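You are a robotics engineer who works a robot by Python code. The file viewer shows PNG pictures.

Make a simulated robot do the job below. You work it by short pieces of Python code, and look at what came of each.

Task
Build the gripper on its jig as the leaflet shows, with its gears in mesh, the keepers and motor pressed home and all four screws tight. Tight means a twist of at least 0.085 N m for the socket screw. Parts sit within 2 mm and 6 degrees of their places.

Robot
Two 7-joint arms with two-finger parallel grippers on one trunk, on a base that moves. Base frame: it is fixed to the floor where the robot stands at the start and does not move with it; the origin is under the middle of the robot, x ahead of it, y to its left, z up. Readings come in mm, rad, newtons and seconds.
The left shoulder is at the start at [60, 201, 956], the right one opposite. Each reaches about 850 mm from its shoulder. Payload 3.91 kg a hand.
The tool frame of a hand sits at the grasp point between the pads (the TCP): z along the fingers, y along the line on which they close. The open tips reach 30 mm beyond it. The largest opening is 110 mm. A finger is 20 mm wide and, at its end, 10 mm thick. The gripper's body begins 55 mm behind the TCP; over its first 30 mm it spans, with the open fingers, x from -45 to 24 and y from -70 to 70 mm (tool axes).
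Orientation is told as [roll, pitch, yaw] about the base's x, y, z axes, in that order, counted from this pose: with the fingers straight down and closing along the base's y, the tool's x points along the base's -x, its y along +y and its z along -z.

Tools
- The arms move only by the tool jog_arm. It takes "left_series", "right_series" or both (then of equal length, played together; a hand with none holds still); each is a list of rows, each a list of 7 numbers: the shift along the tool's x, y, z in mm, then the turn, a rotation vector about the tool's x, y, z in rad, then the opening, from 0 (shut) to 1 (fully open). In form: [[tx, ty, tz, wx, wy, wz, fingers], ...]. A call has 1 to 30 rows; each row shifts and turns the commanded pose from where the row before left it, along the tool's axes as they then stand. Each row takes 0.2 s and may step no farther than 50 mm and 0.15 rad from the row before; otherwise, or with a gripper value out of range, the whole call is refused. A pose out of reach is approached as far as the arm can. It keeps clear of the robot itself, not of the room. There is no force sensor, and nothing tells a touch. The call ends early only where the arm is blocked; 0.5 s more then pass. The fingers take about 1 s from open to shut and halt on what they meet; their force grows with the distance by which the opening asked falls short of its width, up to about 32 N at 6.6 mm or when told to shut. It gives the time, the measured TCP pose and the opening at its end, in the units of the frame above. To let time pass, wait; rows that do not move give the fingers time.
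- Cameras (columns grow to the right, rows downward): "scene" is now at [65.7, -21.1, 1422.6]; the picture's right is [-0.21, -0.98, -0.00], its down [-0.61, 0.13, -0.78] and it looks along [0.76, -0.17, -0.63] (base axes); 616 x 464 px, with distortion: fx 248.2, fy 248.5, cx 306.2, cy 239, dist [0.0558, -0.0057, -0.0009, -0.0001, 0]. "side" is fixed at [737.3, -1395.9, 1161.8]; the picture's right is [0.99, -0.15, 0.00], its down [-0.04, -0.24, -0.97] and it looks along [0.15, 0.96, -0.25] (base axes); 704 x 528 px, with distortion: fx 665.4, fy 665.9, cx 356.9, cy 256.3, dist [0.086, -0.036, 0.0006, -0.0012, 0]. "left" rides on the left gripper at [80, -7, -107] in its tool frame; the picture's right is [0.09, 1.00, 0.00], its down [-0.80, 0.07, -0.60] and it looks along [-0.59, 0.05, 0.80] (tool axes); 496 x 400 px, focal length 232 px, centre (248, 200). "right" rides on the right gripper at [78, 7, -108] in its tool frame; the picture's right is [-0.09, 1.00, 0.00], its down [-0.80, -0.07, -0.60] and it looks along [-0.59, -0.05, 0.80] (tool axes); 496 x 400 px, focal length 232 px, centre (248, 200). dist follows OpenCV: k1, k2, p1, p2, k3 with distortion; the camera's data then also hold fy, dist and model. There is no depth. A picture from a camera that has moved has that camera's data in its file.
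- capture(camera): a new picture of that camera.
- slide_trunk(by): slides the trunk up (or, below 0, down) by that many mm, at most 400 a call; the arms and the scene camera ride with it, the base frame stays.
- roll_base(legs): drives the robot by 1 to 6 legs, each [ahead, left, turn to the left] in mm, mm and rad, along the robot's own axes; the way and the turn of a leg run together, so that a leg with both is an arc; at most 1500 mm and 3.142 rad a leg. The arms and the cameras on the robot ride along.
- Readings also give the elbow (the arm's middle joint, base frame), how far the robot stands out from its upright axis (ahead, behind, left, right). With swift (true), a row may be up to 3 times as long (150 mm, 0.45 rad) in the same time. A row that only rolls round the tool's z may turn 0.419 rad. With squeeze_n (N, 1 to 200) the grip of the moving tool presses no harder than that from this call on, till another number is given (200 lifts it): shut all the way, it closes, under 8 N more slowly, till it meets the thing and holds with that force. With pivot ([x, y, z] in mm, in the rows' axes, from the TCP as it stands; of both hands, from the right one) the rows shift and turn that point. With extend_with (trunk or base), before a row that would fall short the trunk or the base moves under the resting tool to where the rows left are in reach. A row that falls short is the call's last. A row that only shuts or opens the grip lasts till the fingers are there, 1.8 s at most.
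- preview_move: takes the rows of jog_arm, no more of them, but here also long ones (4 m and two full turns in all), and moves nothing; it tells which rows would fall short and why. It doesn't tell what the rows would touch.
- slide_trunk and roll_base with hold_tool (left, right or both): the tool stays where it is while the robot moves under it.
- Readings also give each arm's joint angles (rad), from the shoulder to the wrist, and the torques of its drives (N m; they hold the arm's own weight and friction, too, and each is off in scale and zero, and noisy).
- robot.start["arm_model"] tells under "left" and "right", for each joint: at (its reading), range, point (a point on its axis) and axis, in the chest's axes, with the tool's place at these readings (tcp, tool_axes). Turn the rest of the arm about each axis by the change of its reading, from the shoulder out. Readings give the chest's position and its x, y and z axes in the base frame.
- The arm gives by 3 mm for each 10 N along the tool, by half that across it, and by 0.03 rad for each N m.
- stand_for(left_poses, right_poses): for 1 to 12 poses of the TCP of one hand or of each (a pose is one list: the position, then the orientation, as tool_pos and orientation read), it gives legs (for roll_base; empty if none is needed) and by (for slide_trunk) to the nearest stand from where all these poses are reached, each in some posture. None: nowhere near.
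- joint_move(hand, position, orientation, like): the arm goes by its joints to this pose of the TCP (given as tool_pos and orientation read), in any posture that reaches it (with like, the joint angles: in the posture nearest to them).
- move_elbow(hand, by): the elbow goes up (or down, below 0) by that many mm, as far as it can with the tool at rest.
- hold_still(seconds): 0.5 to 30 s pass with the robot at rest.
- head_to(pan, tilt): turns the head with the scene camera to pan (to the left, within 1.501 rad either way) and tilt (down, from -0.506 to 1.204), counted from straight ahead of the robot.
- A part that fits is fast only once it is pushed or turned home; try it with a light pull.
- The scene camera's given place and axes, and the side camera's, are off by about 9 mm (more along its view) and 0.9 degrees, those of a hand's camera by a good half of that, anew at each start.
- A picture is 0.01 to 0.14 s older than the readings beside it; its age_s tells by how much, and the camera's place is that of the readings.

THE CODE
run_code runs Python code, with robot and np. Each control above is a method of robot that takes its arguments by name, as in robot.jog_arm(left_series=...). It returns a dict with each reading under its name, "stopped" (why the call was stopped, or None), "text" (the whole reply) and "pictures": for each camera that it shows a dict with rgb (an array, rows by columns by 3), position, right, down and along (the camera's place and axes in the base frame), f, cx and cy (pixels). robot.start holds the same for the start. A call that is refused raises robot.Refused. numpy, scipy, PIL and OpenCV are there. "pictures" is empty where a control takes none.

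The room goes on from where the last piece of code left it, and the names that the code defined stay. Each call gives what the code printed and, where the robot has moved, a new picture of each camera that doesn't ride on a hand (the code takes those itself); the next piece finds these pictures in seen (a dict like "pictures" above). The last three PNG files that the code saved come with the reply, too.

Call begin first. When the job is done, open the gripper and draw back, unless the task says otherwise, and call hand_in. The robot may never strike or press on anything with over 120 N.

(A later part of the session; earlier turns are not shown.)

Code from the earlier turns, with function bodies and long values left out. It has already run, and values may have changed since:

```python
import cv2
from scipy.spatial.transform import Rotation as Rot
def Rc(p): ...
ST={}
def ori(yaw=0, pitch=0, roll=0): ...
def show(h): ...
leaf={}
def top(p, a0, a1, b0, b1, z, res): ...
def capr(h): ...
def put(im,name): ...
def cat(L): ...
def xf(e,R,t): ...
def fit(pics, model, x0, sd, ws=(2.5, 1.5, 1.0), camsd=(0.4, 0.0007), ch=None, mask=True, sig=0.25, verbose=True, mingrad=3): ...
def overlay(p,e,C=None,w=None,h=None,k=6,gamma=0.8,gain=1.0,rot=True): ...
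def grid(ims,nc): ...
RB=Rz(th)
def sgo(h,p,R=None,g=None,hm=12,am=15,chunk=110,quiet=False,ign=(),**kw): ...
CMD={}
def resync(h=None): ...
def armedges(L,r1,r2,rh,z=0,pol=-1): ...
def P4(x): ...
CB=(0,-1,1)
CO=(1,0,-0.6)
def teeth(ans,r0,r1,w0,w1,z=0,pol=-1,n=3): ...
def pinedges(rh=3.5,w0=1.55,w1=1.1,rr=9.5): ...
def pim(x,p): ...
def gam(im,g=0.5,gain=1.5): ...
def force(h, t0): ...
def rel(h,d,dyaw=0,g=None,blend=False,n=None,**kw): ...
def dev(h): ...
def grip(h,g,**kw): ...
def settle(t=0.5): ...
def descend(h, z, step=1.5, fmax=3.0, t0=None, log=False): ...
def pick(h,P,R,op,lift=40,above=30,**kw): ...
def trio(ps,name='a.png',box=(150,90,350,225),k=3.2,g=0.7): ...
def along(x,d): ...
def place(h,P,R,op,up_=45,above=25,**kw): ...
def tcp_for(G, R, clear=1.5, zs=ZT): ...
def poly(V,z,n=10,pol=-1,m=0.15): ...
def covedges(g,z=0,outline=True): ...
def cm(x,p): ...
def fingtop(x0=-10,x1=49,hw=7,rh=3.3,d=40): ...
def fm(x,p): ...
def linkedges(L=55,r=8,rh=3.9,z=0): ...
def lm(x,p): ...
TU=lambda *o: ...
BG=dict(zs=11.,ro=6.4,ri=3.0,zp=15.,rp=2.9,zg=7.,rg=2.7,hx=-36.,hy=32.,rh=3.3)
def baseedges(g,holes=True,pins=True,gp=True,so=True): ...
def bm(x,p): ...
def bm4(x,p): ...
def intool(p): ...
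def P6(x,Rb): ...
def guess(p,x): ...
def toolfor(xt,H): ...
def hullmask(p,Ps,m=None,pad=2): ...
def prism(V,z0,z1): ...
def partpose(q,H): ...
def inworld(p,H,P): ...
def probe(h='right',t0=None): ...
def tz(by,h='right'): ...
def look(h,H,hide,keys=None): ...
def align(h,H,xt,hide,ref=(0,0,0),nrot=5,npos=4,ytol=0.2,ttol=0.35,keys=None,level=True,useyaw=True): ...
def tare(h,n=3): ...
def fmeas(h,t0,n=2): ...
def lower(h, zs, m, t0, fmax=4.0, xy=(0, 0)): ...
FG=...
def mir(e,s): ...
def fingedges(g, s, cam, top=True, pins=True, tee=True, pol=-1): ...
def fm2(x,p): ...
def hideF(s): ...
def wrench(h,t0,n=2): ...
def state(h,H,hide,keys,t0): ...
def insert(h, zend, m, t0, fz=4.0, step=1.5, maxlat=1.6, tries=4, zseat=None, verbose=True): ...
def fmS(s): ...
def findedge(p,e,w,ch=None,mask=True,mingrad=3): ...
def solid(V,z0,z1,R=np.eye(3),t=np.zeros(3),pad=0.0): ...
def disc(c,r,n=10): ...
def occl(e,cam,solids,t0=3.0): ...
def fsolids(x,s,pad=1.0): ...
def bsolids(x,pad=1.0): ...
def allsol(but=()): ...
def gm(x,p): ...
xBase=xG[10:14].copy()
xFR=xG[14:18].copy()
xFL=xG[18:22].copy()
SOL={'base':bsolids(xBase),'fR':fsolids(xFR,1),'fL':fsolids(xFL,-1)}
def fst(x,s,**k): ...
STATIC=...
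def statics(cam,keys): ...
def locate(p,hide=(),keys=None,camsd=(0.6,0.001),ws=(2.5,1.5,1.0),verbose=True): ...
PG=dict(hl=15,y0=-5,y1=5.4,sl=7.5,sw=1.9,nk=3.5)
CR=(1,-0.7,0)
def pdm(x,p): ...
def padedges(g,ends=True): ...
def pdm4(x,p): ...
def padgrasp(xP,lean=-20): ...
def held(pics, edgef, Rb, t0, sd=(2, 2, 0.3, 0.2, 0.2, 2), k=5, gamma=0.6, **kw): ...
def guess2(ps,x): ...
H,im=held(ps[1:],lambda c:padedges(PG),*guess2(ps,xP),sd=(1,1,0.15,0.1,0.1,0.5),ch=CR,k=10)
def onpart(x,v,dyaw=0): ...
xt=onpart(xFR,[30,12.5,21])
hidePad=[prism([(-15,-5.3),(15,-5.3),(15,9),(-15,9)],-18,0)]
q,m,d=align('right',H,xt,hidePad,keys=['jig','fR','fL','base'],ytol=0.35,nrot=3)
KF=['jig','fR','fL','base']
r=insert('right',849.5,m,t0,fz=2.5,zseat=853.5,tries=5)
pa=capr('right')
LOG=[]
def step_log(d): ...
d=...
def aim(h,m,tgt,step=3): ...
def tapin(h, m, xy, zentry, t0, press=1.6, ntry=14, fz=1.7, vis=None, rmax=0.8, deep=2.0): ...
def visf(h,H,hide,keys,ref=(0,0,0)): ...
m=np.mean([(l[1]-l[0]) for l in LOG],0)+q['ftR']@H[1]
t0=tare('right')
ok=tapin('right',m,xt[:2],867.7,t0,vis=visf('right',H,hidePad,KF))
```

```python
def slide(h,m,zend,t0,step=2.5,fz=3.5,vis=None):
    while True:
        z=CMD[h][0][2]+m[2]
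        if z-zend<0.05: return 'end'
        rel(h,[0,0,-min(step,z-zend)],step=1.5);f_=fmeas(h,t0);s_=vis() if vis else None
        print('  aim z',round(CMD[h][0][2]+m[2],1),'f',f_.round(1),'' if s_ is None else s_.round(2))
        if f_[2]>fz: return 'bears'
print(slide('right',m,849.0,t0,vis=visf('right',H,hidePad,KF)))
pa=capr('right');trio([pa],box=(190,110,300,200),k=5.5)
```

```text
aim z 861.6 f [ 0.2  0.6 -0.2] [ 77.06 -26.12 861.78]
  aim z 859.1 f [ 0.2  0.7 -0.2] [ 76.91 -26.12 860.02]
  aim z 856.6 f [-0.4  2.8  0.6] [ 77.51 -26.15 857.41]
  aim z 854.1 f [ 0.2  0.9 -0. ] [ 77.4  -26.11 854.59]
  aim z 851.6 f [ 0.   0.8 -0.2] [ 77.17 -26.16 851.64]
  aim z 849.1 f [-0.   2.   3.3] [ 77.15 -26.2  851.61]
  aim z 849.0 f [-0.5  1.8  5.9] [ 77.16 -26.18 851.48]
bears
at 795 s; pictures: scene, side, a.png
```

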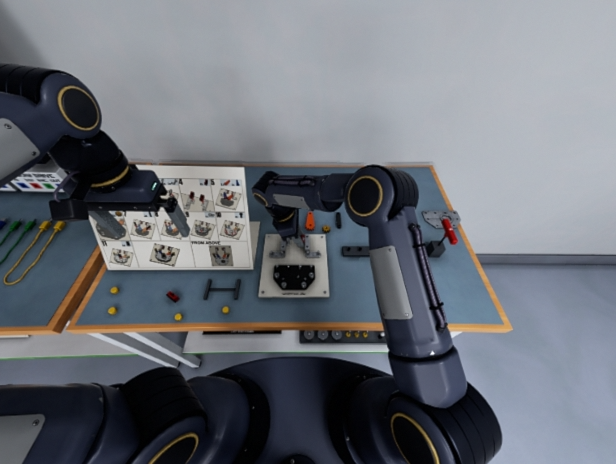

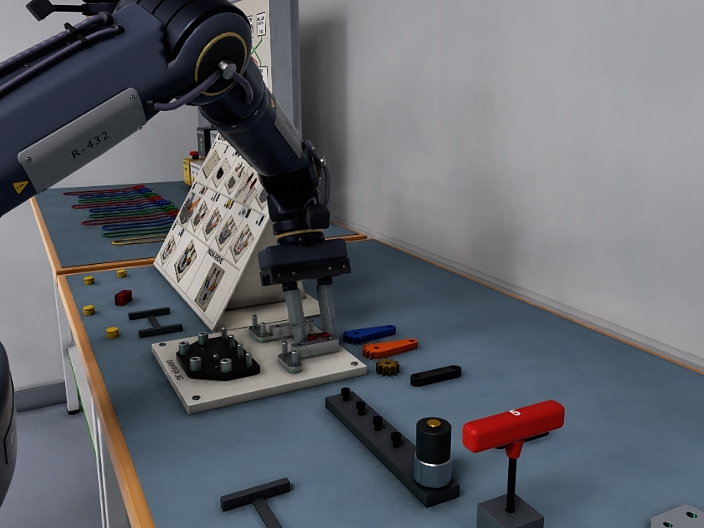

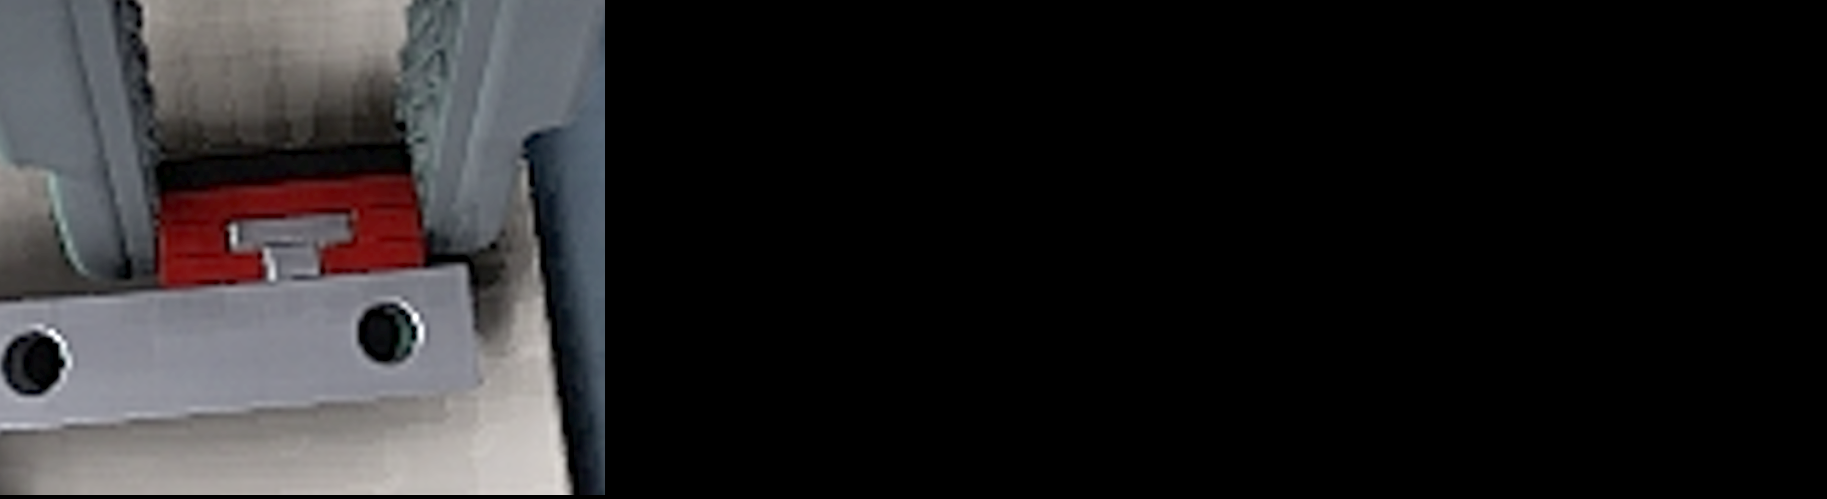

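```python
rel('right',[0,0,2]);grip('right',41/110);rel('right',[0,0,40]);settle();pa=capr('right')
xPR=np.array(onpart(xFR,[30,12.4,0.9]));SOL['pR']=[solid([(-15,-5.3),(15,-5.3),(15,9),(-15,9)],-17,0,*P4(xPR),pad=1)]
sgo('right',[20,-150,960],ori(45,0));sgo('right',[-60,-330,1040],ori(0,0))
resync('left');show('left')
sgo('left',[-110,320,1000],ori(0,0),g=1.0)
PD=[]
for P,R in [([-90,334,900],ori(0,0)),([-115,334,905],ori(-60,0)),([-115,334,905],ori(50,0))]:
    sgo('left',P,R);settle();PD.append(capr('left'))
put(grid([gam(top(p,-135,-80,305,365,837.5,8),0.8,1.1) for p in PD],4),'a.png');trio([pa],'b.png')
```

```text
right p [  19.78 -151.05  960.2 ] yaw,pitch,roll [44.94 -0.06  0.06] w 41.5 q [-0.079, 0.576, 0.244, 1.691, -0.541, 1.063, -0.187]
 arm {} hand {} elbow [-206. -306. 1319.] chest z 1045.9
right p [ -60.32 -330.71 1040.2 ] yaw,pitch,roll [0.13 0.11 0.34] w 41.5 q [0.147, 0.117, 0.042, 1.819, -0.375, 1.192, 0.026]
 arm {} hand {} elbow [-352. -341. 1359.] chest z 1046.8
left p [ -96.94  258.43 1136.1 ] yaw,pitch,roll [-0.15  0.34  0.  ] w 110.0 q [-0.693, -0.07, -0.557, 1.738, -0.386, 1.513, 0.169]
left p [-110.8   319.62  999.6 ] yaw,pitch,roll [-0.04 -0.   -0.23] w 110.0 q [-0.475, 0.035, -0.761, 2.014, -0.361, 1.03, -0.108]
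 arm {} hand {} elbow [-380.  296. 1364.] chest z 1046.9
left p [-91.99 334.82 899.6 ] yaw,pitch,roll [-0.04 -0.   -0.11] w 110.0 q [-0.215, 0.367, -0.728, 2.047, -0.113, 0.66, -0.375]
 arm {'leafsup': 60.6} hand {'leaflet': 73.3, 'leafsup': 56.3, 'foot': 74.3} elbow [-270.  268. 1351.] chest z 1046.9
left p [-115.23  334.08  904.4 ] yaw,pitch,roll [-59.86  -0.06  -0.11] w 110.0 q [-0.03, 0.25, -0.506, 2.115, -0.312, 0.675, -1.269]
 arm {} hand {'leaflet': 51.5, 'leafsup': 42.0, 'foot': 59.4} elbow [-304.  291. 1354.] chest z 1046.9
left p [-114.25  334.8   904.4 ] yaw,pitch,roll [49.92 -0.    0.06] w 110.0 q [-0.422, 0.361, -0.991, 2.117, -0.007, 0.642, 0.368]
 arm {} hand {'leaflet': 55.0, 'leafsup': 41.9, 'foot': 61.6} elbow [-280.  245. 1361.] chest z 1044.5
at 816 s; pictures: scene, side, a.png, b.png
```

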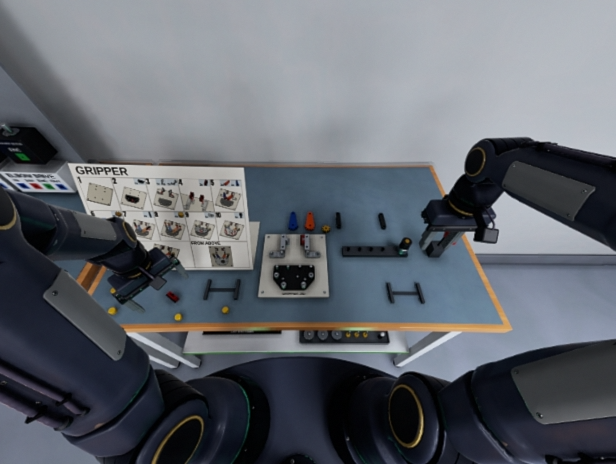

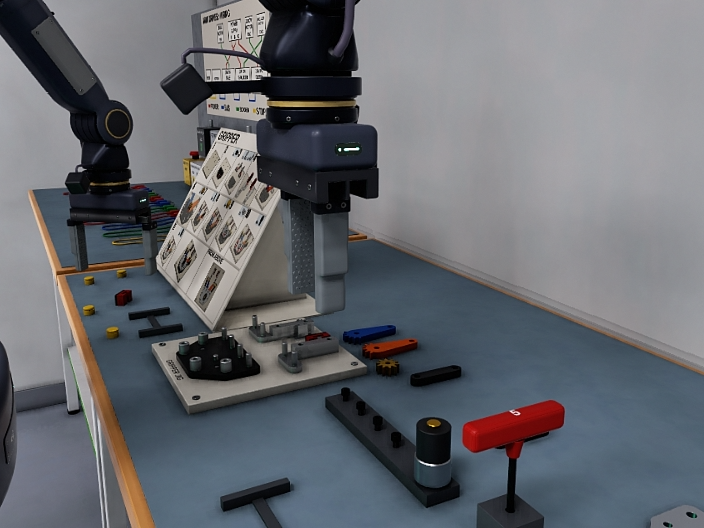

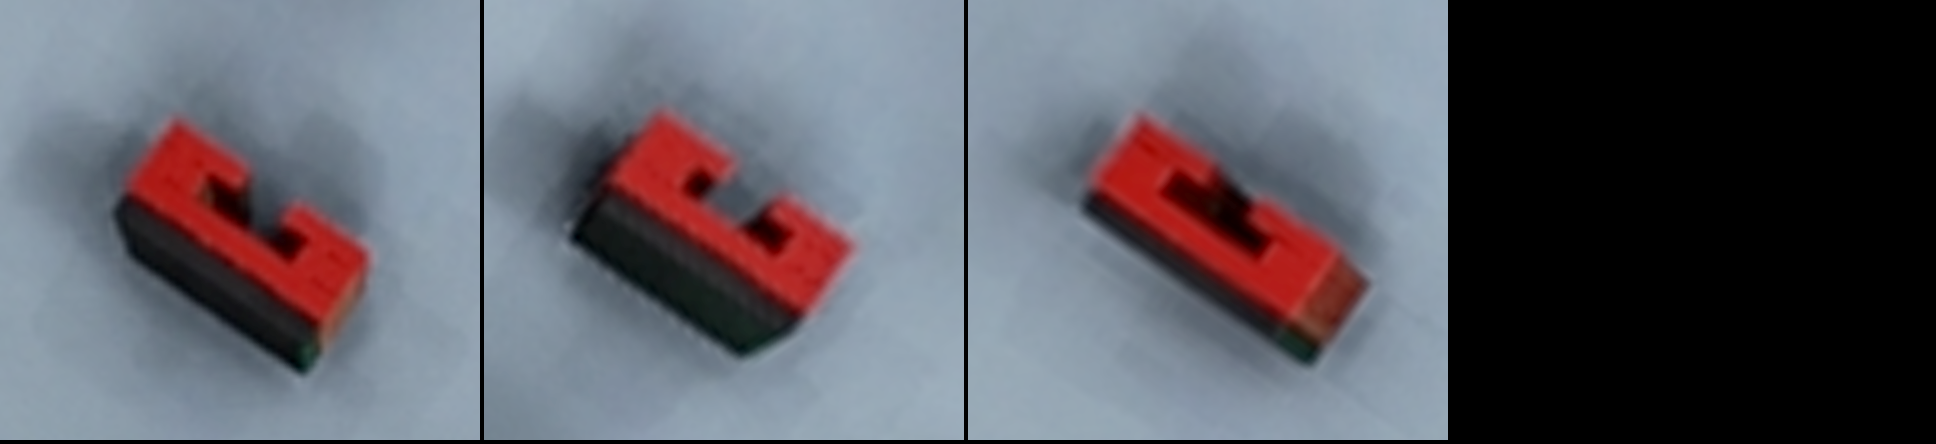

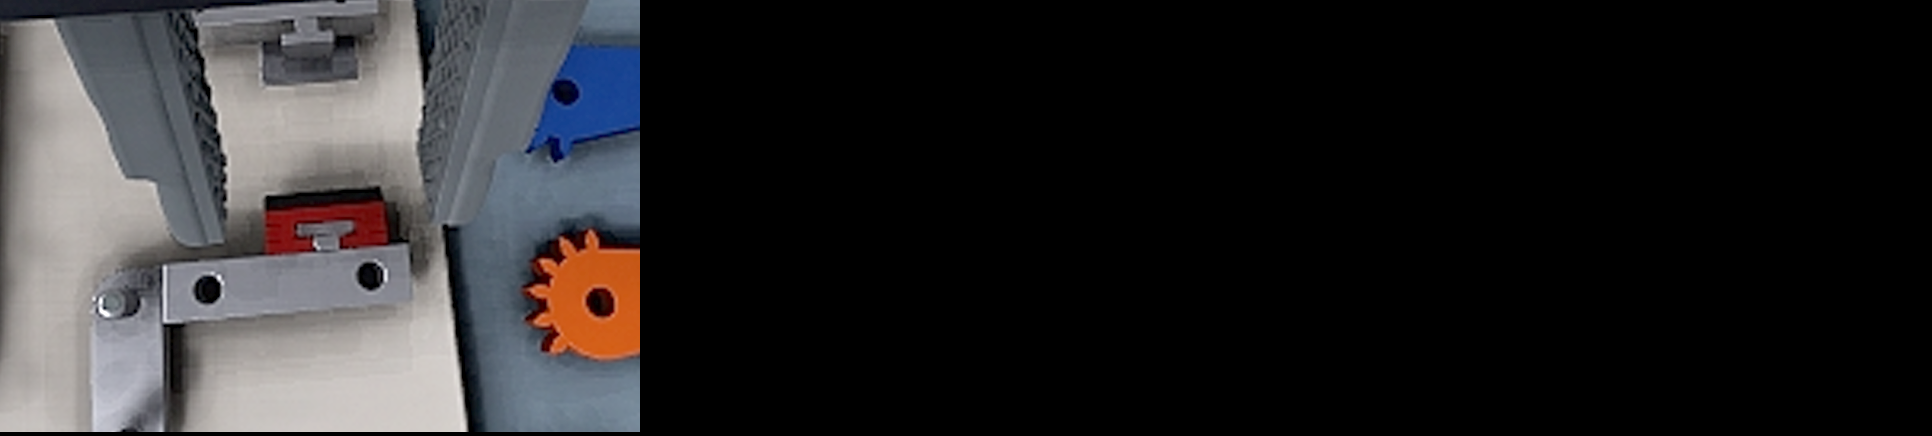

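```python
xP,Pf,D=fit(PD,pdm4,[-107,333.7,837.6,55],[2,2,0.5,3],ch=CR,ws=(2.5,1.5,1.0));print(D[:,:3])
P,R=padgrasp(xP);print(P)
sgo('left',[-115,334,915],ori(100,-10),g=0.45);sgo('left',P+[0,0,40],R)
ps=pick('left',P,R,46,lift=60,above=35)
H,im=held(ps[1:],lambda c:padedges(PG),*guess2(ps,xP),sd=(1,1,0.15,0.1,0.1,0.5),ch=CR,k=10);print(H)
trio(ps,box=(190,110,300,200),k=5.5);put(im,'b.png')
```

```text
fit n 216 med 0.163 inl 0.81 
 x [-107.48  333.69  838.96   55.3 ] 
 sd [0.25 0.24 0.32 0.15]
[[ 0.516  0.023 -0.305]
 [-0.565 -0.352 -0.193]
 [ 0.068  0.33  -0.374]]
[-120.377  342.621  853.923]
left p [-114.79  335.09  915.4 ] yaw,pitch,roll [99.88 -9.97 -0.17] w 49.8 q [-0.408, 0.375, -1.107, 2.068, 0.304, 0.78, 0.892]
 arm {} hand {'leaflet': 78.7, 'leafsup': 53.7} elbow [-277.  244. 1355.] chest z 1044.5
left p [-120.02  343.39  892.3 ] yaw,pitch,roll [145.38 -19.94  -0.11] w 49.8 q [-0.248, 0.325, -1.079, 2.208, 0.74, 0.578, 1.134]
 arm {} hand {'leaflet': 74.1, 'foot': 74.8} elbow [-286.  266. 1356.] chest z 1044.5
width 29.5 f [1.  0.2 1.1] dev [-0.9 -1.  -0. ]
 arm {} hand {'leaflet': 68.6, 'leafsup': 68.2, 'foot': 67.4} elbow [-250.  286. 1338.] chest z 1044.5
lifted, width 29.5
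fit n 108 med 0.24 inl 0.7 
 x [-2.3  -0.81  0.07  0.01 -0.    0.25] 
 sd [0.06 0.03 0.15 0.1  0.1  0.17]
(array([[-0.003, -0.941,  0.34 ],
       [-1.   ,  0.003, -0.002],
       [ 0.001, -0.34 , -0.941]]), array([10.861, -0.12 , 19.604]))
at 828 s; pictures: scene, side, a.png, b.png
```

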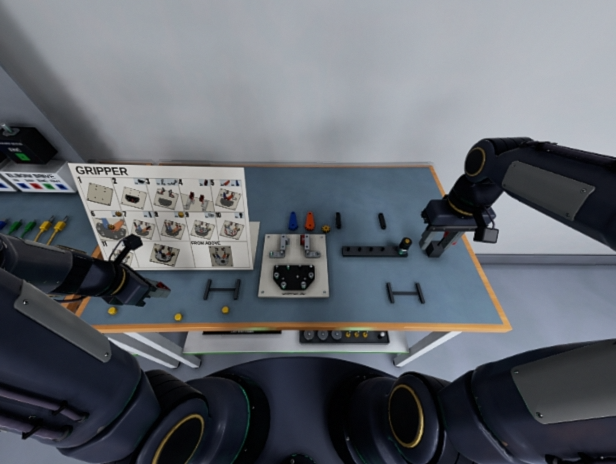

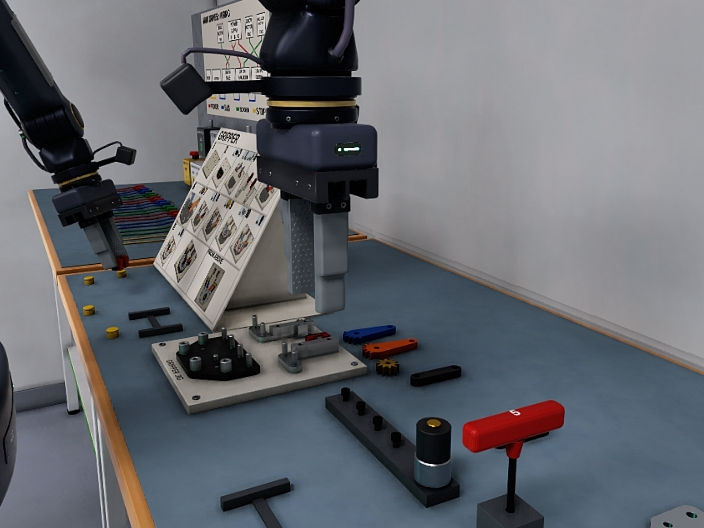

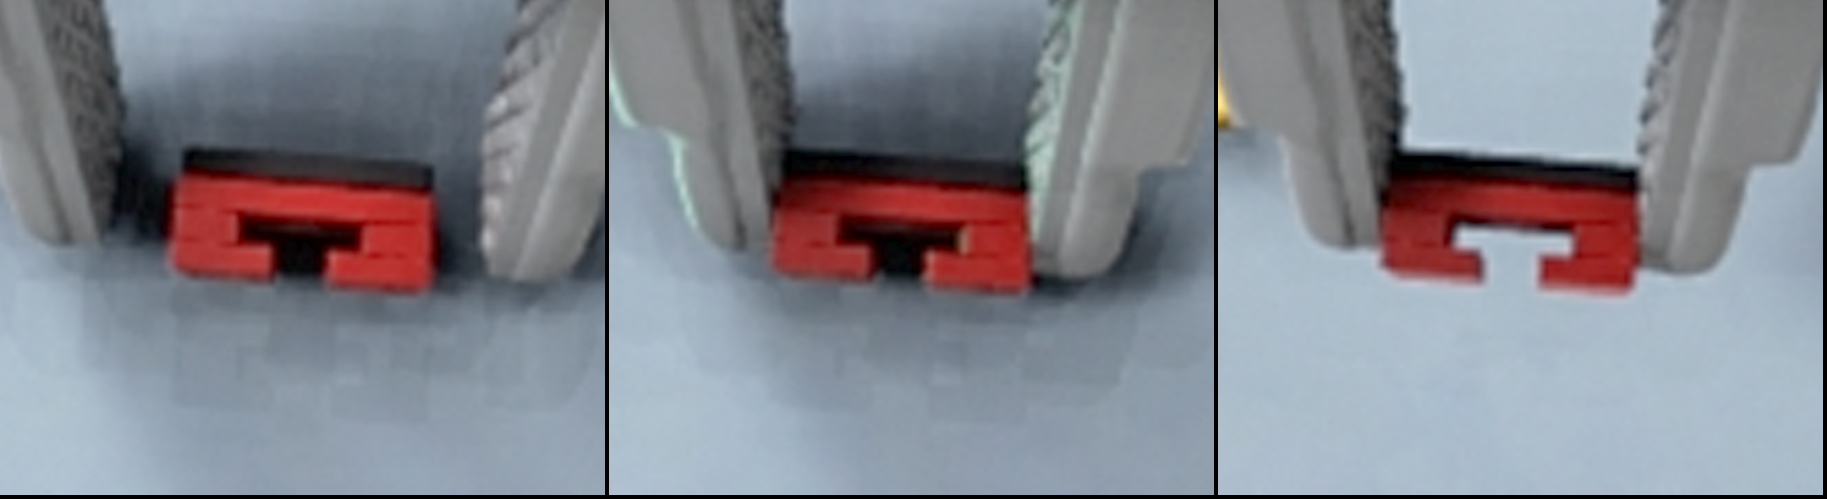

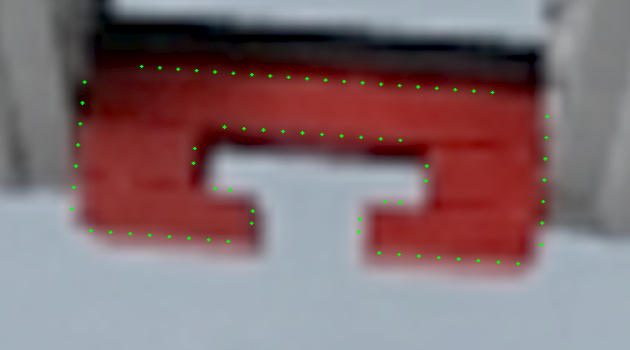

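```python
sgo('left',[-120,250,940],ori(60,-10));sgo('left',[-110,60,940],ori(20,0))
LV_=[]
for P,R in [([-50,10,925],ori(20,0)),([-30,0,915],ori(-20,0)),([0,-10,930],ori(-55,0)),([-20,-30,915],ori(-90,-10)),([20,-10,930],ori(-90,-20))]:
    sgo('left',P,R);settle();LV_.append(capr('left'))
Ll=[locate(p,[inworld(p,H,P) for P in hidePad],camsd=(2,0.002),ws=(4,2.5,1.5,1.0)) for p in LV_]
for p,q in zip(LV_,Ll): print(((q['position']-p['position'])@p['ftR']).round(2),(Rot.from_matrix(Rc(q)@Rc(p).T).as_rotvec()@p['ftR']*1e3).round(1))
put(grid([overlay(q,q['_e'],k=2) for q in Ll[1:]],2),'a.png')
```

```text
left p [-119.82  249.65  940.8 ] yaw,pitch,roll [60.24 -9.8   0.  ] w 29.5 q [-0.654, 0.29, -0.984, 2.126, 0.031, 0.873, 0.735]
 arm {} hand {'leafsup': 46.8} elbow [-315.  239. 1372.] chest z 1044.5
left p [-110.26   58.07  940.7 ] yaw,pitch,roll [20.13  0.06  0.11] w 29.5 q [-1.049, 0.51, -0.677, 2.117, -0.012, 0.757, 0.778]
 arm {} hand {} elbow [-308.  150. 1370.] chest z 1046.1
left p [-51.95   9.92 924.7 ] yaw,pitch,roll [20.24 -0.06 -0.  ] w 29.5 q [-0.946, 0.717, -0.578, 1.868, 0.079, 0.806, 0.756]
 arm {} hand {} elbow [-259.  101. 1346.] chest z 1046.1
left p [-28.82   1.84 915.1 ] yaw,pitch,roll [-20.09  -0.     0.  ] w 29.5 q [-0.784, 0.744, -0.389, 1.784, -0.07, 0.815, 0.171]
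 arm {} hand {'leaflet': 74.0} elbow [-228.  117. 1334.] chest z 1045.9
left p [ -0.88  -9.85 930.1 ] yaw,pitch,roll [-54.76  -0.17   0.17] w 29.5 q [-0.651, 0.757, -0.22, 1.649, -0.206, 0.922, -0.34]
 arm {} hand {'leaflet': 78.2} elbow [-209.  133. 1325.] chest z 1045.9
left p [-20.37 -28.94 916.7 ] yaw,pitch,roll [-90.22 -10.08  -0.17] w 29.5 q [-0.684, 0.841, -0.115, 1.618, -0.4, 1.03, -0.71]
 arm {} hand {} elbow [-197.  109. 1310.] chest z 1045.9
left p [ 20.43  -8.25 930.  ] yaw,pitch,roll [-89.88 -20.     0.29] w 29.5 q [-0.712, 0.927, -0.199, 1.44, -0.45, 1.22, -0.759]
 arm {} hand {} elbow [-185.   86. 1296.] chest z 1045.4
 located: n 295 med 0.21 shift [ 0.78 -0.67  0.69] [-1.2  1.  -0.9]
 located: n 299 med 0.23 shift [-0.3  -0.92 -0.1 ] [ 2.8  2.5 -2.8]
 located: n 405 med 0.22 shift [ 0.5  -0.65 -0.76] [ 2.   4.9 -2.7]
 located: n 416 med 0.21 shift [ 0.04 -0.71 -1.02] [ 1.7  5.4 -0.6]
 located: n 404 med 0.18 shift [-0.18 -0.57 -0.21] [ 2.2  4.1 -1.4]
[-0.65 -0.73 -0.8 ] [0.8 1.3 0.9]
[-0.4  -0.96 -0.14] [-1.8  3.3  2.8]
[-1.33  0.57  0.41] [2.8 4.4 2.7]
[-1.06  0.77  0.73] [5.2 1.7 1.5]
[-0.86  0.42 -0.19] [3.4 2.2 2.7]
at 844 s; pictures: scene, side, a.png
```

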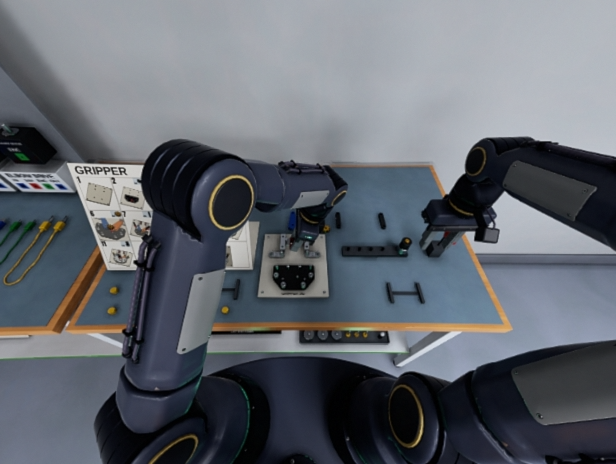

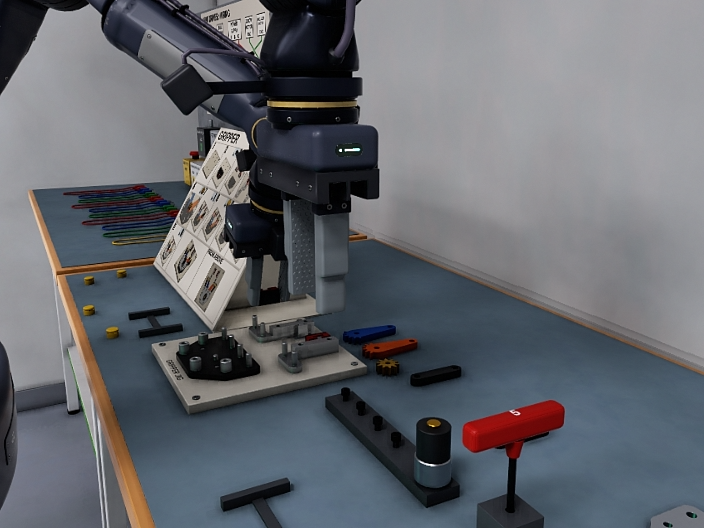

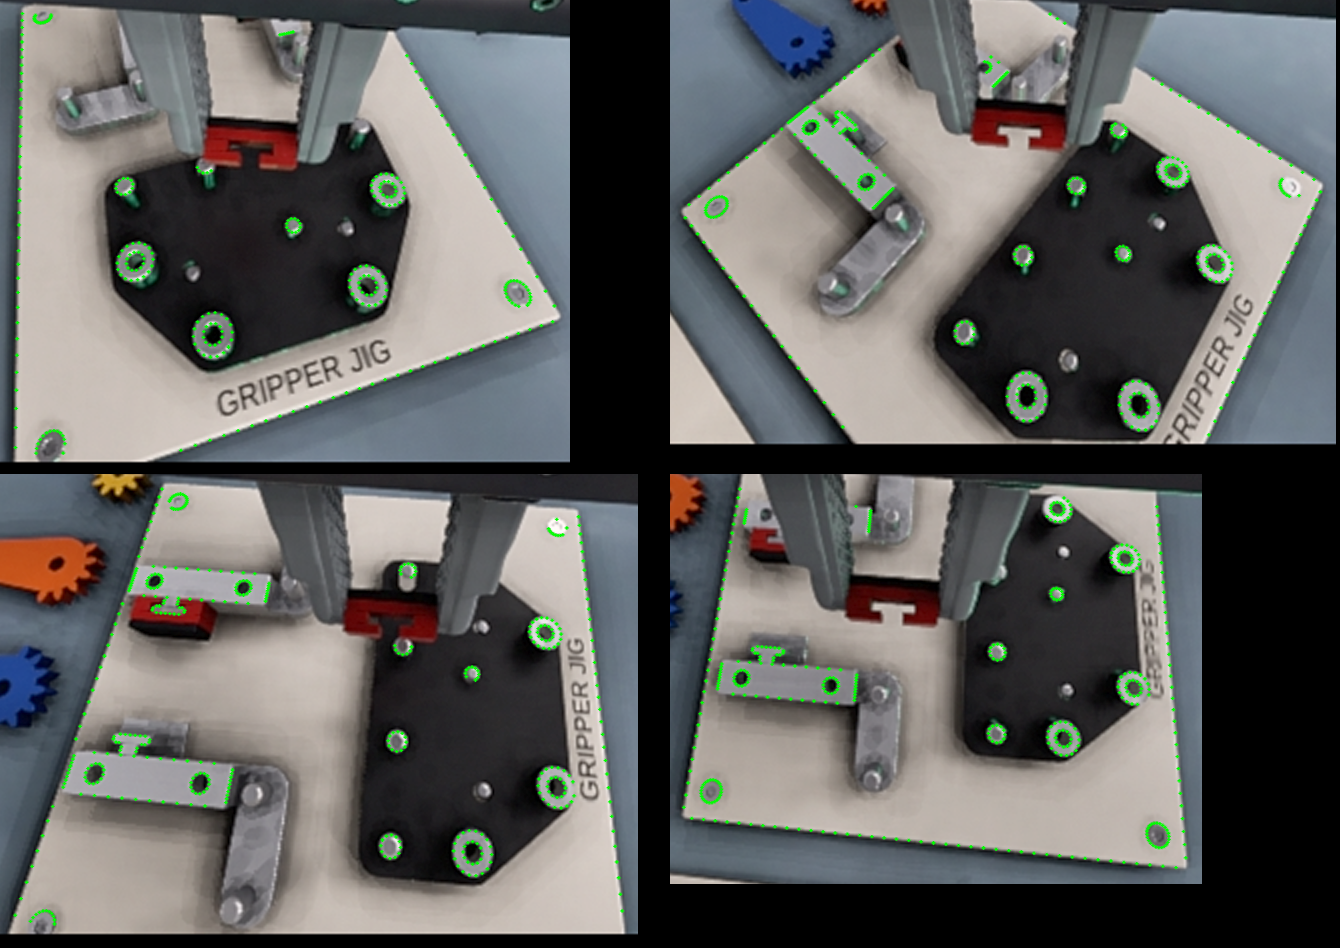

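```python
xt=onpart(xFL,[30,-12.4,21],180);print(xt)
P,R=toolfor(xt,H);sgo('left',P+[0,0,25],R,hm=8,am=5);sgo('left',P,R,hm=8,am=5)
KL=['fL']
q,m,d=align('left',H,xt,hidePad,keys=KL,ytol=0.35,nrot=3)
Rf,tf=P4(xFL);t,e,R=partpose(q,H)
put(overlay(q,cat([xf(cat(fingedges(FG,-1,np.zeros(3),pins=False)),Rf,tf)]),C=t,w=90,h=60,k=11),'b.png')
t0=tare('left')
ok=tapin('left',m,xt[:2],868.3,t0,vis=visf('left',H,hidePad,KL),ntry=8);print(ok)
```

```text
[np.float64(76.66166118488536), np.float64(25.298570757662535), np.float64(871.6477584877806), np.float64(180.09528192908658)]
left p [ 76.5    8.28 911.4 ] yaw,pitch,roll [-89.99 -19.6   -0.  ] w 29.5 q [-0.602, 1.031, -0.202, 1.255, -0.461, 1.239, -0.866]
 arm {} hand {'leaflet': 55.7} elbow [-149.   91. 1266.] chest z 1045.4
left p [ 76.94   7.71 886.8 ] yaw,pitch,roll [-89.94 -19.77   0.  ] w 29.5 q [-0.588, 1.073, -0.204, 1.264, -0.468, 1.192, -0.848]
 arm {} hand {'leaflet': 56.5} elbow [-144.   80. 1254.] chest z 1045.4
 off [-0.1   0.58  1.35] yaw -0.01 tilt [0.11 0.06] n 61
 mean off [ 0.03 -0.02  0.04] scatter [0.1  0.1  0.18] last [ 0.16 -0.1   0.21] yaw [-179.94    0.1     0.09]
  try 0 [0. 0.] f [0.6 0.2 1.7] [ 76.9   25.78 868.29]
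  try 1 [-0.  0.] f [-0.  -0.2 -0.2] [ 77.06  25.36 867.48]
   deeper: f [ 0.1 -0.  -0.1] [ 77.11  25.57 865.35]
True
at 856 s; pictures: scene, side, b.png
```

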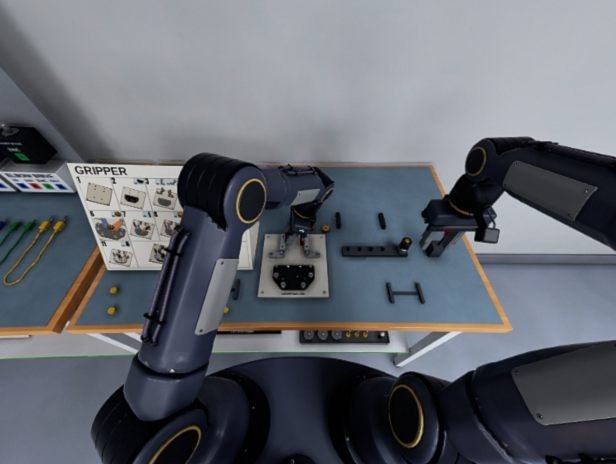

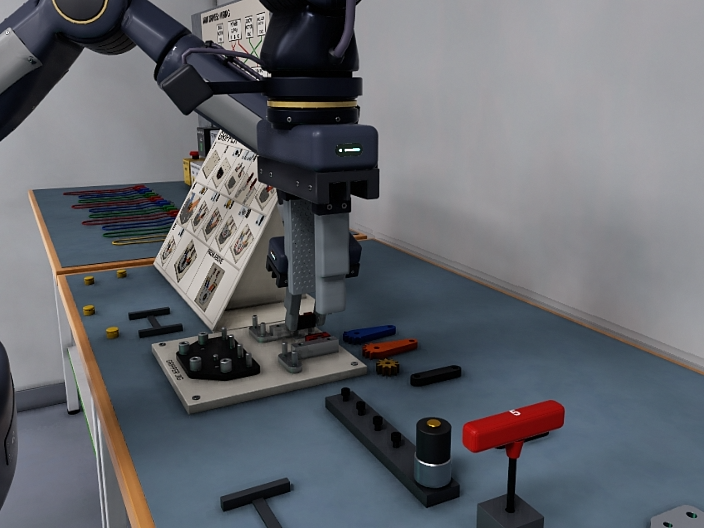

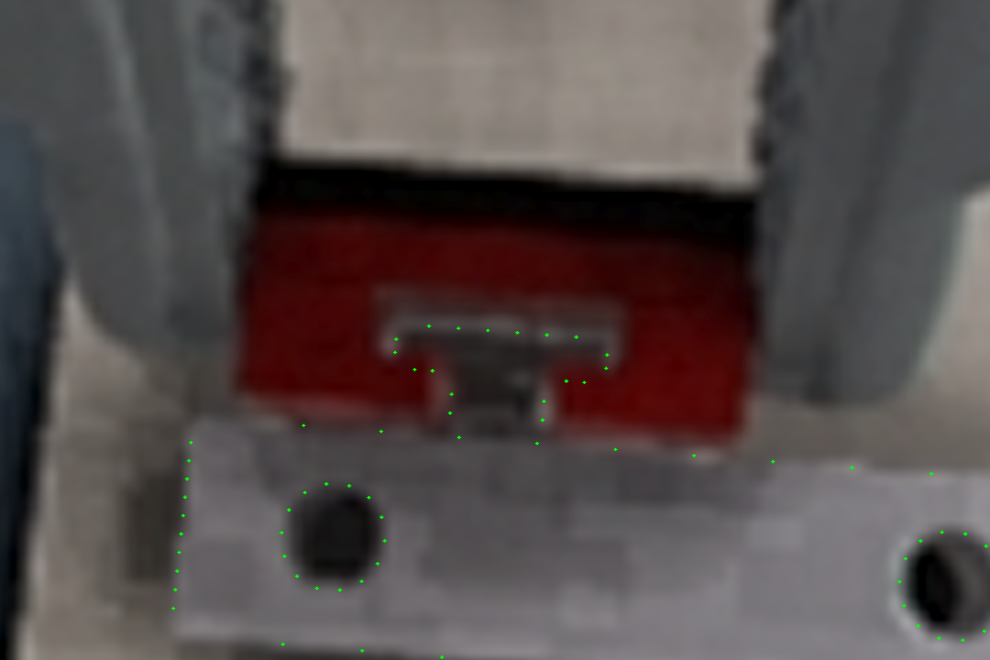

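```python
aim('left',m,[76.95,25.45,864]);print(slide('left',m,849.0,t0,vis=visf('left',H,hidePad,KL)))
pa=capr('left')
rel('left',[0,0,2]);grip('left',41/110);rel('left',[0,0,40]);settle();pb=capr('left')
xPL=np.array(onpart(xFL,[30,-12.4,0.9],180));SOL['pL']=[solid([(-15,-5.3),(15,-5.3),(15,9),(-15,9)],-17,0,*P4(xPL),pad=1)]
sgo('left',[-60,20,960],ori(-45,0));sgo('left',[-130,280,1020],ori(0,0))
trio([pa,pb])
```

```text
aim z 861.5 f [ 0.2 -0.1 -0.1] [ 76.66  25.54 862.39]
  aim z 859.0 f [-0.  -0.4 -0.4] [ 76.57  25.52 859.26]
  aim z 856.5 f [ 0.1 -0.4 -0.5] [ 76.44  25.55 856.4 ]
  aim z 854.0 f [ 0.1 -0.6 -0.6] [ 76.61  25.53 854.54]
  aim z 851.5 f [-0.  -0.7 -0.3] [ 76.45  25.53 853.04]
  aim z 849.0 f [-1.   0.4  5.8] [ 76.45  25.52 852.72]
bears
left p [-60.15  21.   958.8 ] yaw,pitch,roll [-44.9   -0.23  -0.23] w 41.5 q [-0.735, 0.552, -0.272, 1.874, -0.209, 0.911, -0.148]
 arm {} hand {} elbow [-260.  168. 1358.] chest z 1045.4
left p [-129.63  279.53 1018.8 ] yaw,pitch,roll [ 0.13 -0.   -0.34] w 41.5 q [-0.508, -0.077, -0.602, 2.079, -0.429, 1.129, 0.099]
 arm {} hand {} elbow [-411.  307. 1357.] chest z 1044.0
at 876 s; pictures: scene, side, a.png
```

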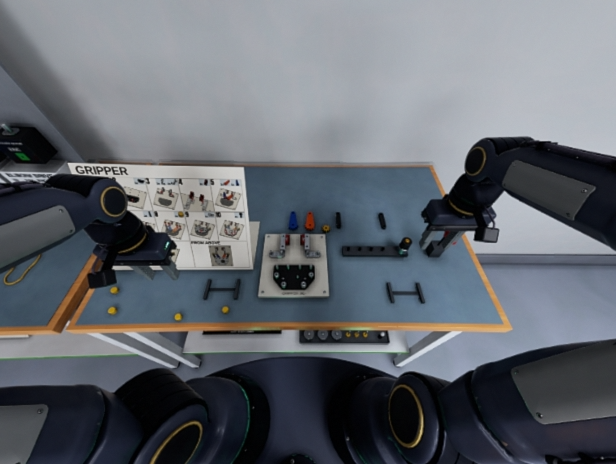

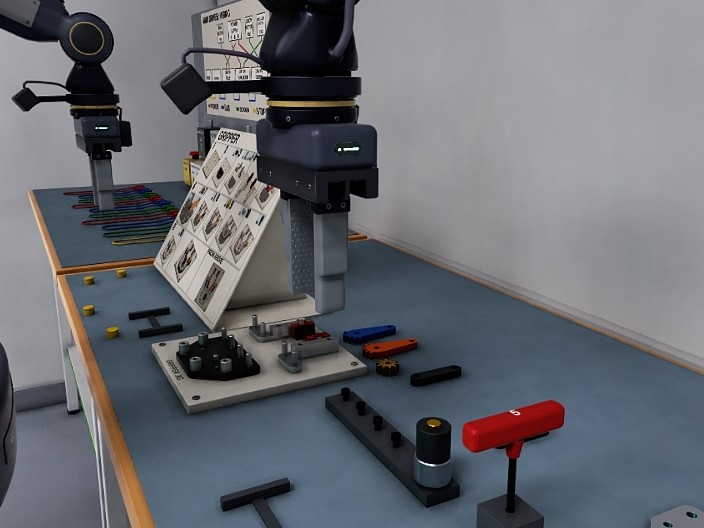

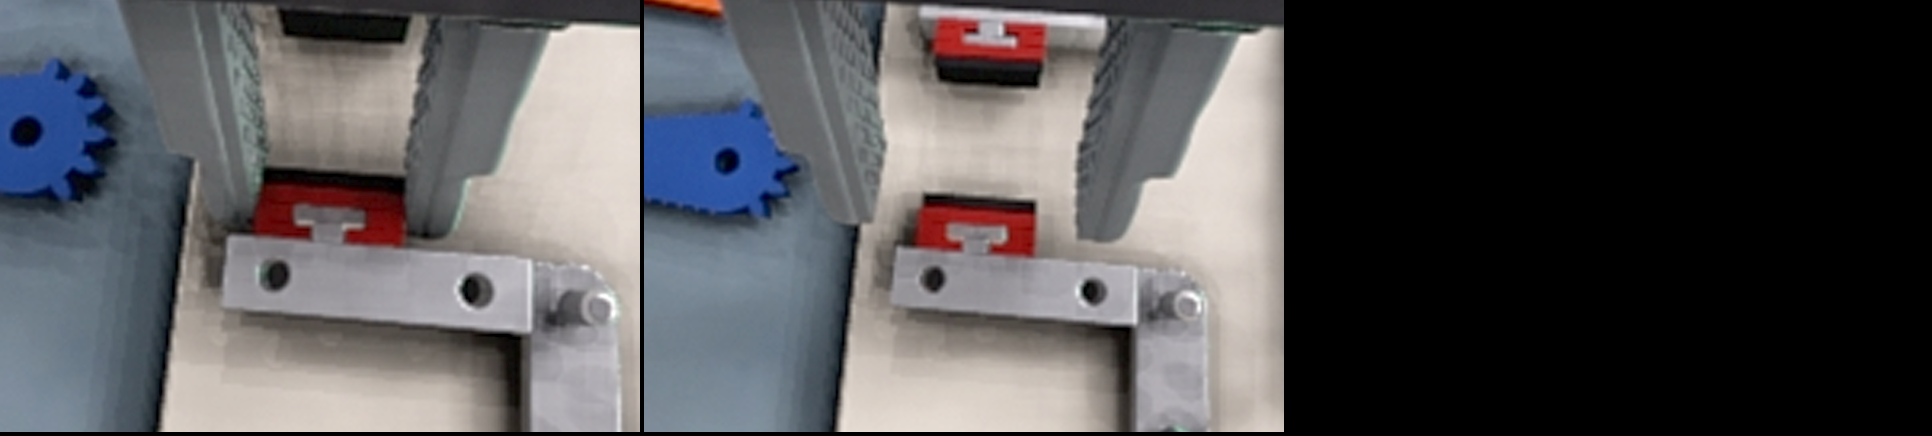

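```python
def survey(views,h='right'):
    S=[]
    for P,R in views: sgo(h,P,R,g=1.0,quiet=True);settle();S.append(capr(h))
    return S
def gm2(x,p):
    cam=p['position'];L=[occl(cat(STATIC['jig'](cam)),cam,allsol()),occl(xf(cat(baseedges(BG,holes=False)),*P4(x[0:4])),cam,allsol(but=('base',)))]
    for s_,xx,k in((1,x[4:8],'fR'),(-1,x[8:12],'fL')):
        R,t=P4(xx);L.append(occl(xf(cat(fingedges(FG,s_,(cam-t)@R,pins=False,tee=False)),R,t),cam,allsol(but=(k,'pR','pL'))))
    return cat(L)
def remap(S):
    global xBase,xFR,xFL
    x,Gf,D=fit(S,gm2,[*xBase,*xFR,*xFL],[.5,.5,.15,.4]*3,ws=(2,1.2,1.0));print(np.c_[D[:,:3],D[:,3:]*1e3].round(2))
    xBase[:]=x[:4];xFR[:]=x[4:8];xFL[:]=x[8:12]
    STATIC['fR']=fst(xFR,1,tee=False);STATIC['fL']=fst(xFL,-1,tee=False)
    return Gf
sgo('right',[0,-100,960],ori(0,0),g=1.0)
S=survey([([10,0,925],ori(0,-5)),([15,0,915],ori(45,-10)),([20,10,915],ori(90,-10)),([10,-10,925],ori(-40,-10))])
Gf=remap(S)
def pt(x,v): return P4(x)[0]@np.array([*v,0][:3],float)+x[:3]
def pinsfor(s,outer):
    A=pt(xBase,(0,-s*(50 if outer else 17.5)));Bq=pt(xFR if s>0 else xFL,(-21.7,-s*(33.5 if outer else 1.0)));return A,Bq,np.linalg.norm((A-Bq)[:2])
for s_ in(1,-1):
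    for o in(0,1): print(s_,o,*pinsfor(s_,o))
A=survey([([150,-60,905],ori(0,0)),([160,-20,900],ori(25,0))])
AG=(54.9,14.55,7.9,3.9)
def am4(x,p): return xf(cat(armedges(*AG)),*P4(x))
xo,Fo,D=fit(A,am4,[151,-50,830.3,0],[3,3,.3,3],ch=CO,ws=(4,2,1.2));xb,Fb,D=fit(A,am4,[151,10,830.3,0],[3,3,.3,3],ch=CB,ws=(4,2,1.2))
put(grid([overlay(Fo[0],am4(xo,Fo[0]),k=4),overlay(Fb[1],am4(xb,Fb[1]),k=4)],2),'a.png')
```

```text
right p [  -0.3  -100.86  959.9 ] yaw,pitch,roll [ 0.13 -0.06 -0.11] w 110.2 q [-0.241, 0.597, 0.188, 1.723, -0.503, 1.035, 0.705]
 arm {} hand {} elbow [-206. -275. 1325.] chest z 1046.0
fit n 1378 med 0.152 inl 0.86 
 x [-24.7    0.43 840.82   0.2   47.12 -38.34 850.6   -0.24  46.98  38.31 850.66   0.01] 
 sd [0.03 0.03 0.06 0.02 0.05 0.04 0.11 0.09 0.06 0.05 0.11 0.12]
[[-0.54  0.49  0.82  1.05  0.08 -0.85]
 [-0.28 -0.95  0.07 -0.14  0.15  0.44]
 [-0.06 -0.92  0.64 -0.64 -0.51  1.32]
 [-0.79 -0.05  0.64 -0.04  0.59 -0.17]]
1 0 [-24.639 -17.071 840.823] [ 25.412 -39.249 850.603] 54.744395489439185
1 1 [-24.526 -49.571 840.823] [ 25.278 -71.749 850.603] 54.518678424369746
-1 0 [-24.76   17.929 840.823] [ 25.281  39.301 850.658] 54.413767905991584
-1 1 [-24.873  50.429 840.823] [ 25.274  71.801 850.658] 54.51162965928148
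fit n 152 med 0.082 inl 0.99 
 x [151.08 -49.68 830.09  -0.1 ] 
 sd [0.3  0.29 0.23 0.07]
fit n 138 med 0.128 inl 0.96 
 x [152.19  10.28 830.07   0.26] 
 sd [0.31 0.3  0.24 0.08]
at 897 s; pictures: scene, side, a.png
```

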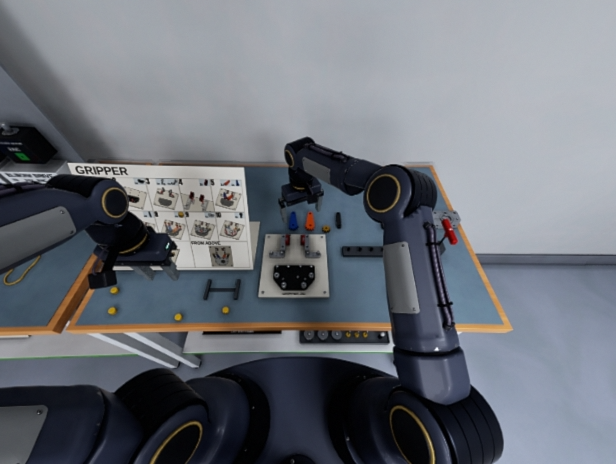

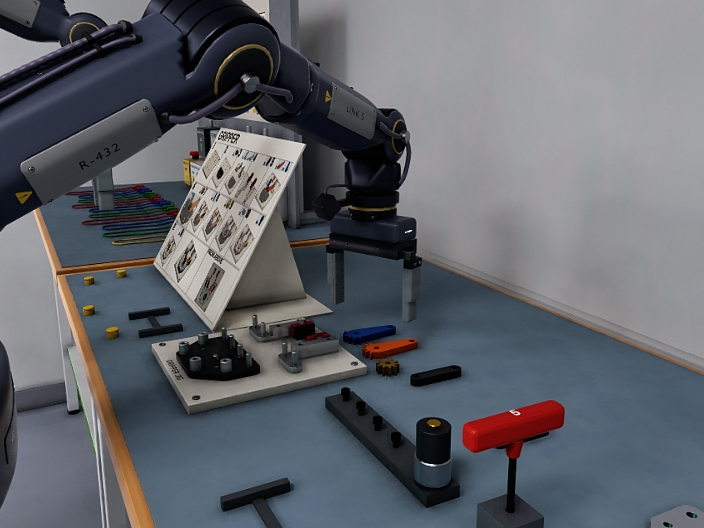

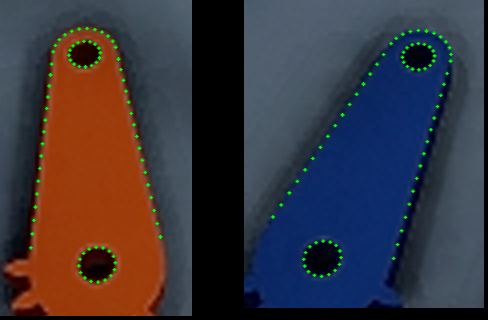

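```python
import inspect
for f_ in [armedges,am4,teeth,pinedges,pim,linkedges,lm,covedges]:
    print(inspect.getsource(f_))
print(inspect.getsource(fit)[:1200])
print(type(leaf),getattr(leaf,'shape',None))
import os;print([f for f in os.listdir('.') if f.endswith('png')])
p=capr('right');put(cv2.resize(gam(np.rot90(p['rgb'],2),0.7,1.1),None,fx=3,fy=3,interpolation=cv2.INTER_CUBIC),'a.png')
```

```text
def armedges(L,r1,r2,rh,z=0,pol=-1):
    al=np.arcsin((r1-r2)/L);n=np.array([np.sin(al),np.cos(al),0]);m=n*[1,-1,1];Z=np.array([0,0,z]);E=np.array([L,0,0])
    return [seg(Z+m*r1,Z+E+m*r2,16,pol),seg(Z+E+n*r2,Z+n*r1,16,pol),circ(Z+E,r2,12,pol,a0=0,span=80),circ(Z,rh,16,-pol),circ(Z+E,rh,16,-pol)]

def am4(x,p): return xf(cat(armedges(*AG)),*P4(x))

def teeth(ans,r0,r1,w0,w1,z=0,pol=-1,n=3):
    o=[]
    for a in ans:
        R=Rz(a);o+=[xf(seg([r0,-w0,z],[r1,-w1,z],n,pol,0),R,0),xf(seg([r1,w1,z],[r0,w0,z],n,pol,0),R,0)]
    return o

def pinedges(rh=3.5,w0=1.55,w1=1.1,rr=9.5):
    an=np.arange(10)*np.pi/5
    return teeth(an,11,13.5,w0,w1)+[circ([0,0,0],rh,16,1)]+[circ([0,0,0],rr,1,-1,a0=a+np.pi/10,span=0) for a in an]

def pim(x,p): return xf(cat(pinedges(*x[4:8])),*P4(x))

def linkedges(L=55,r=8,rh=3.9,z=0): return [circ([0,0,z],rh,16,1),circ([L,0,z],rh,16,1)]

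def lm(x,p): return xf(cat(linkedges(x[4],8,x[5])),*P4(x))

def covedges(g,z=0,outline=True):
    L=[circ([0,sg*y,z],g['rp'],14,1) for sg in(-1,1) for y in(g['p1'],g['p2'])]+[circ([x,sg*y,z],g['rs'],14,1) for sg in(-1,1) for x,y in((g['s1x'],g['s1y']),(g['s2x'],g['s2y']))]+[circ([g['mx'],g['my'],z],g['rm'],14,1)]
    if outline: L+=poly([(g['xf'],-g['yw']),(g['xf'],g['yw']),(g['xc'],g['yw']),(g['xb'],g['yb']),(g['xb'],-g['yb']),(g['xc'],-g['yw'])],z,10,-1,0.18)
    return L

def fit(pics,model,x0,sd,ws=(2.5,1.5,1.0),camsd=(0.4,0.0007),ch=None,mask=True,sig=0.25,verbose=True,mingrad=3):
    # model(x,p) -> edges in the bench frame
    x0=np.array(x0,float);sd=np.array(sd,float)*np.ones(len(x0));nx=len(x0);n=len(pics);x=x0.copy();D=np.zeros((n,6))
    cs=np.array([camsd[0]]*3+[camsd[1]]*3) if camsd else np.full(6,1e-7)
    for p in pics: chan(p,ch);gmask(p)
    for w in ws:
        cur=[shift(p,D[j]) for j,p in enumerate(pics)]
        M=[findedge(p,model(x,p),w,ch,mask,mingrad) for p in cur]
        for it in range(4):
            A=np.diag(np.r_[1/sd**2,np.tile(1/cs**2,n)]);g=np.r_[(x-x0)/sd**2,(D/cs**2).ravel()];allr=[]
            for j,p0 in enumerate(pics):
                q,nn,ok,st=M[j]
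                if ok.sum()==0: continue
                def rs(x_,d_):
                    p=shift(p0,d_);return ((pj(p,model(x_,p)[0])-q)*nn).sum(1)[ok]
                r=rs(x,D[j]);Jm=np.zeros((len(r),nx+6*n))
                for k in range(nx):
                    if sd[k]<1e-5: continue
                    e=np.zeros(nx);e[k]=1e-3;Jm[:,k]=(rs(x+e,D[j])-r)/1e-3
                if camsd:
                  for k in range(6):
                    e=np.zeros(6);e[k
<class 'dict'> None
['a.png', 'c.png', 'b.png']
at 897 s; pictures: a.png
```

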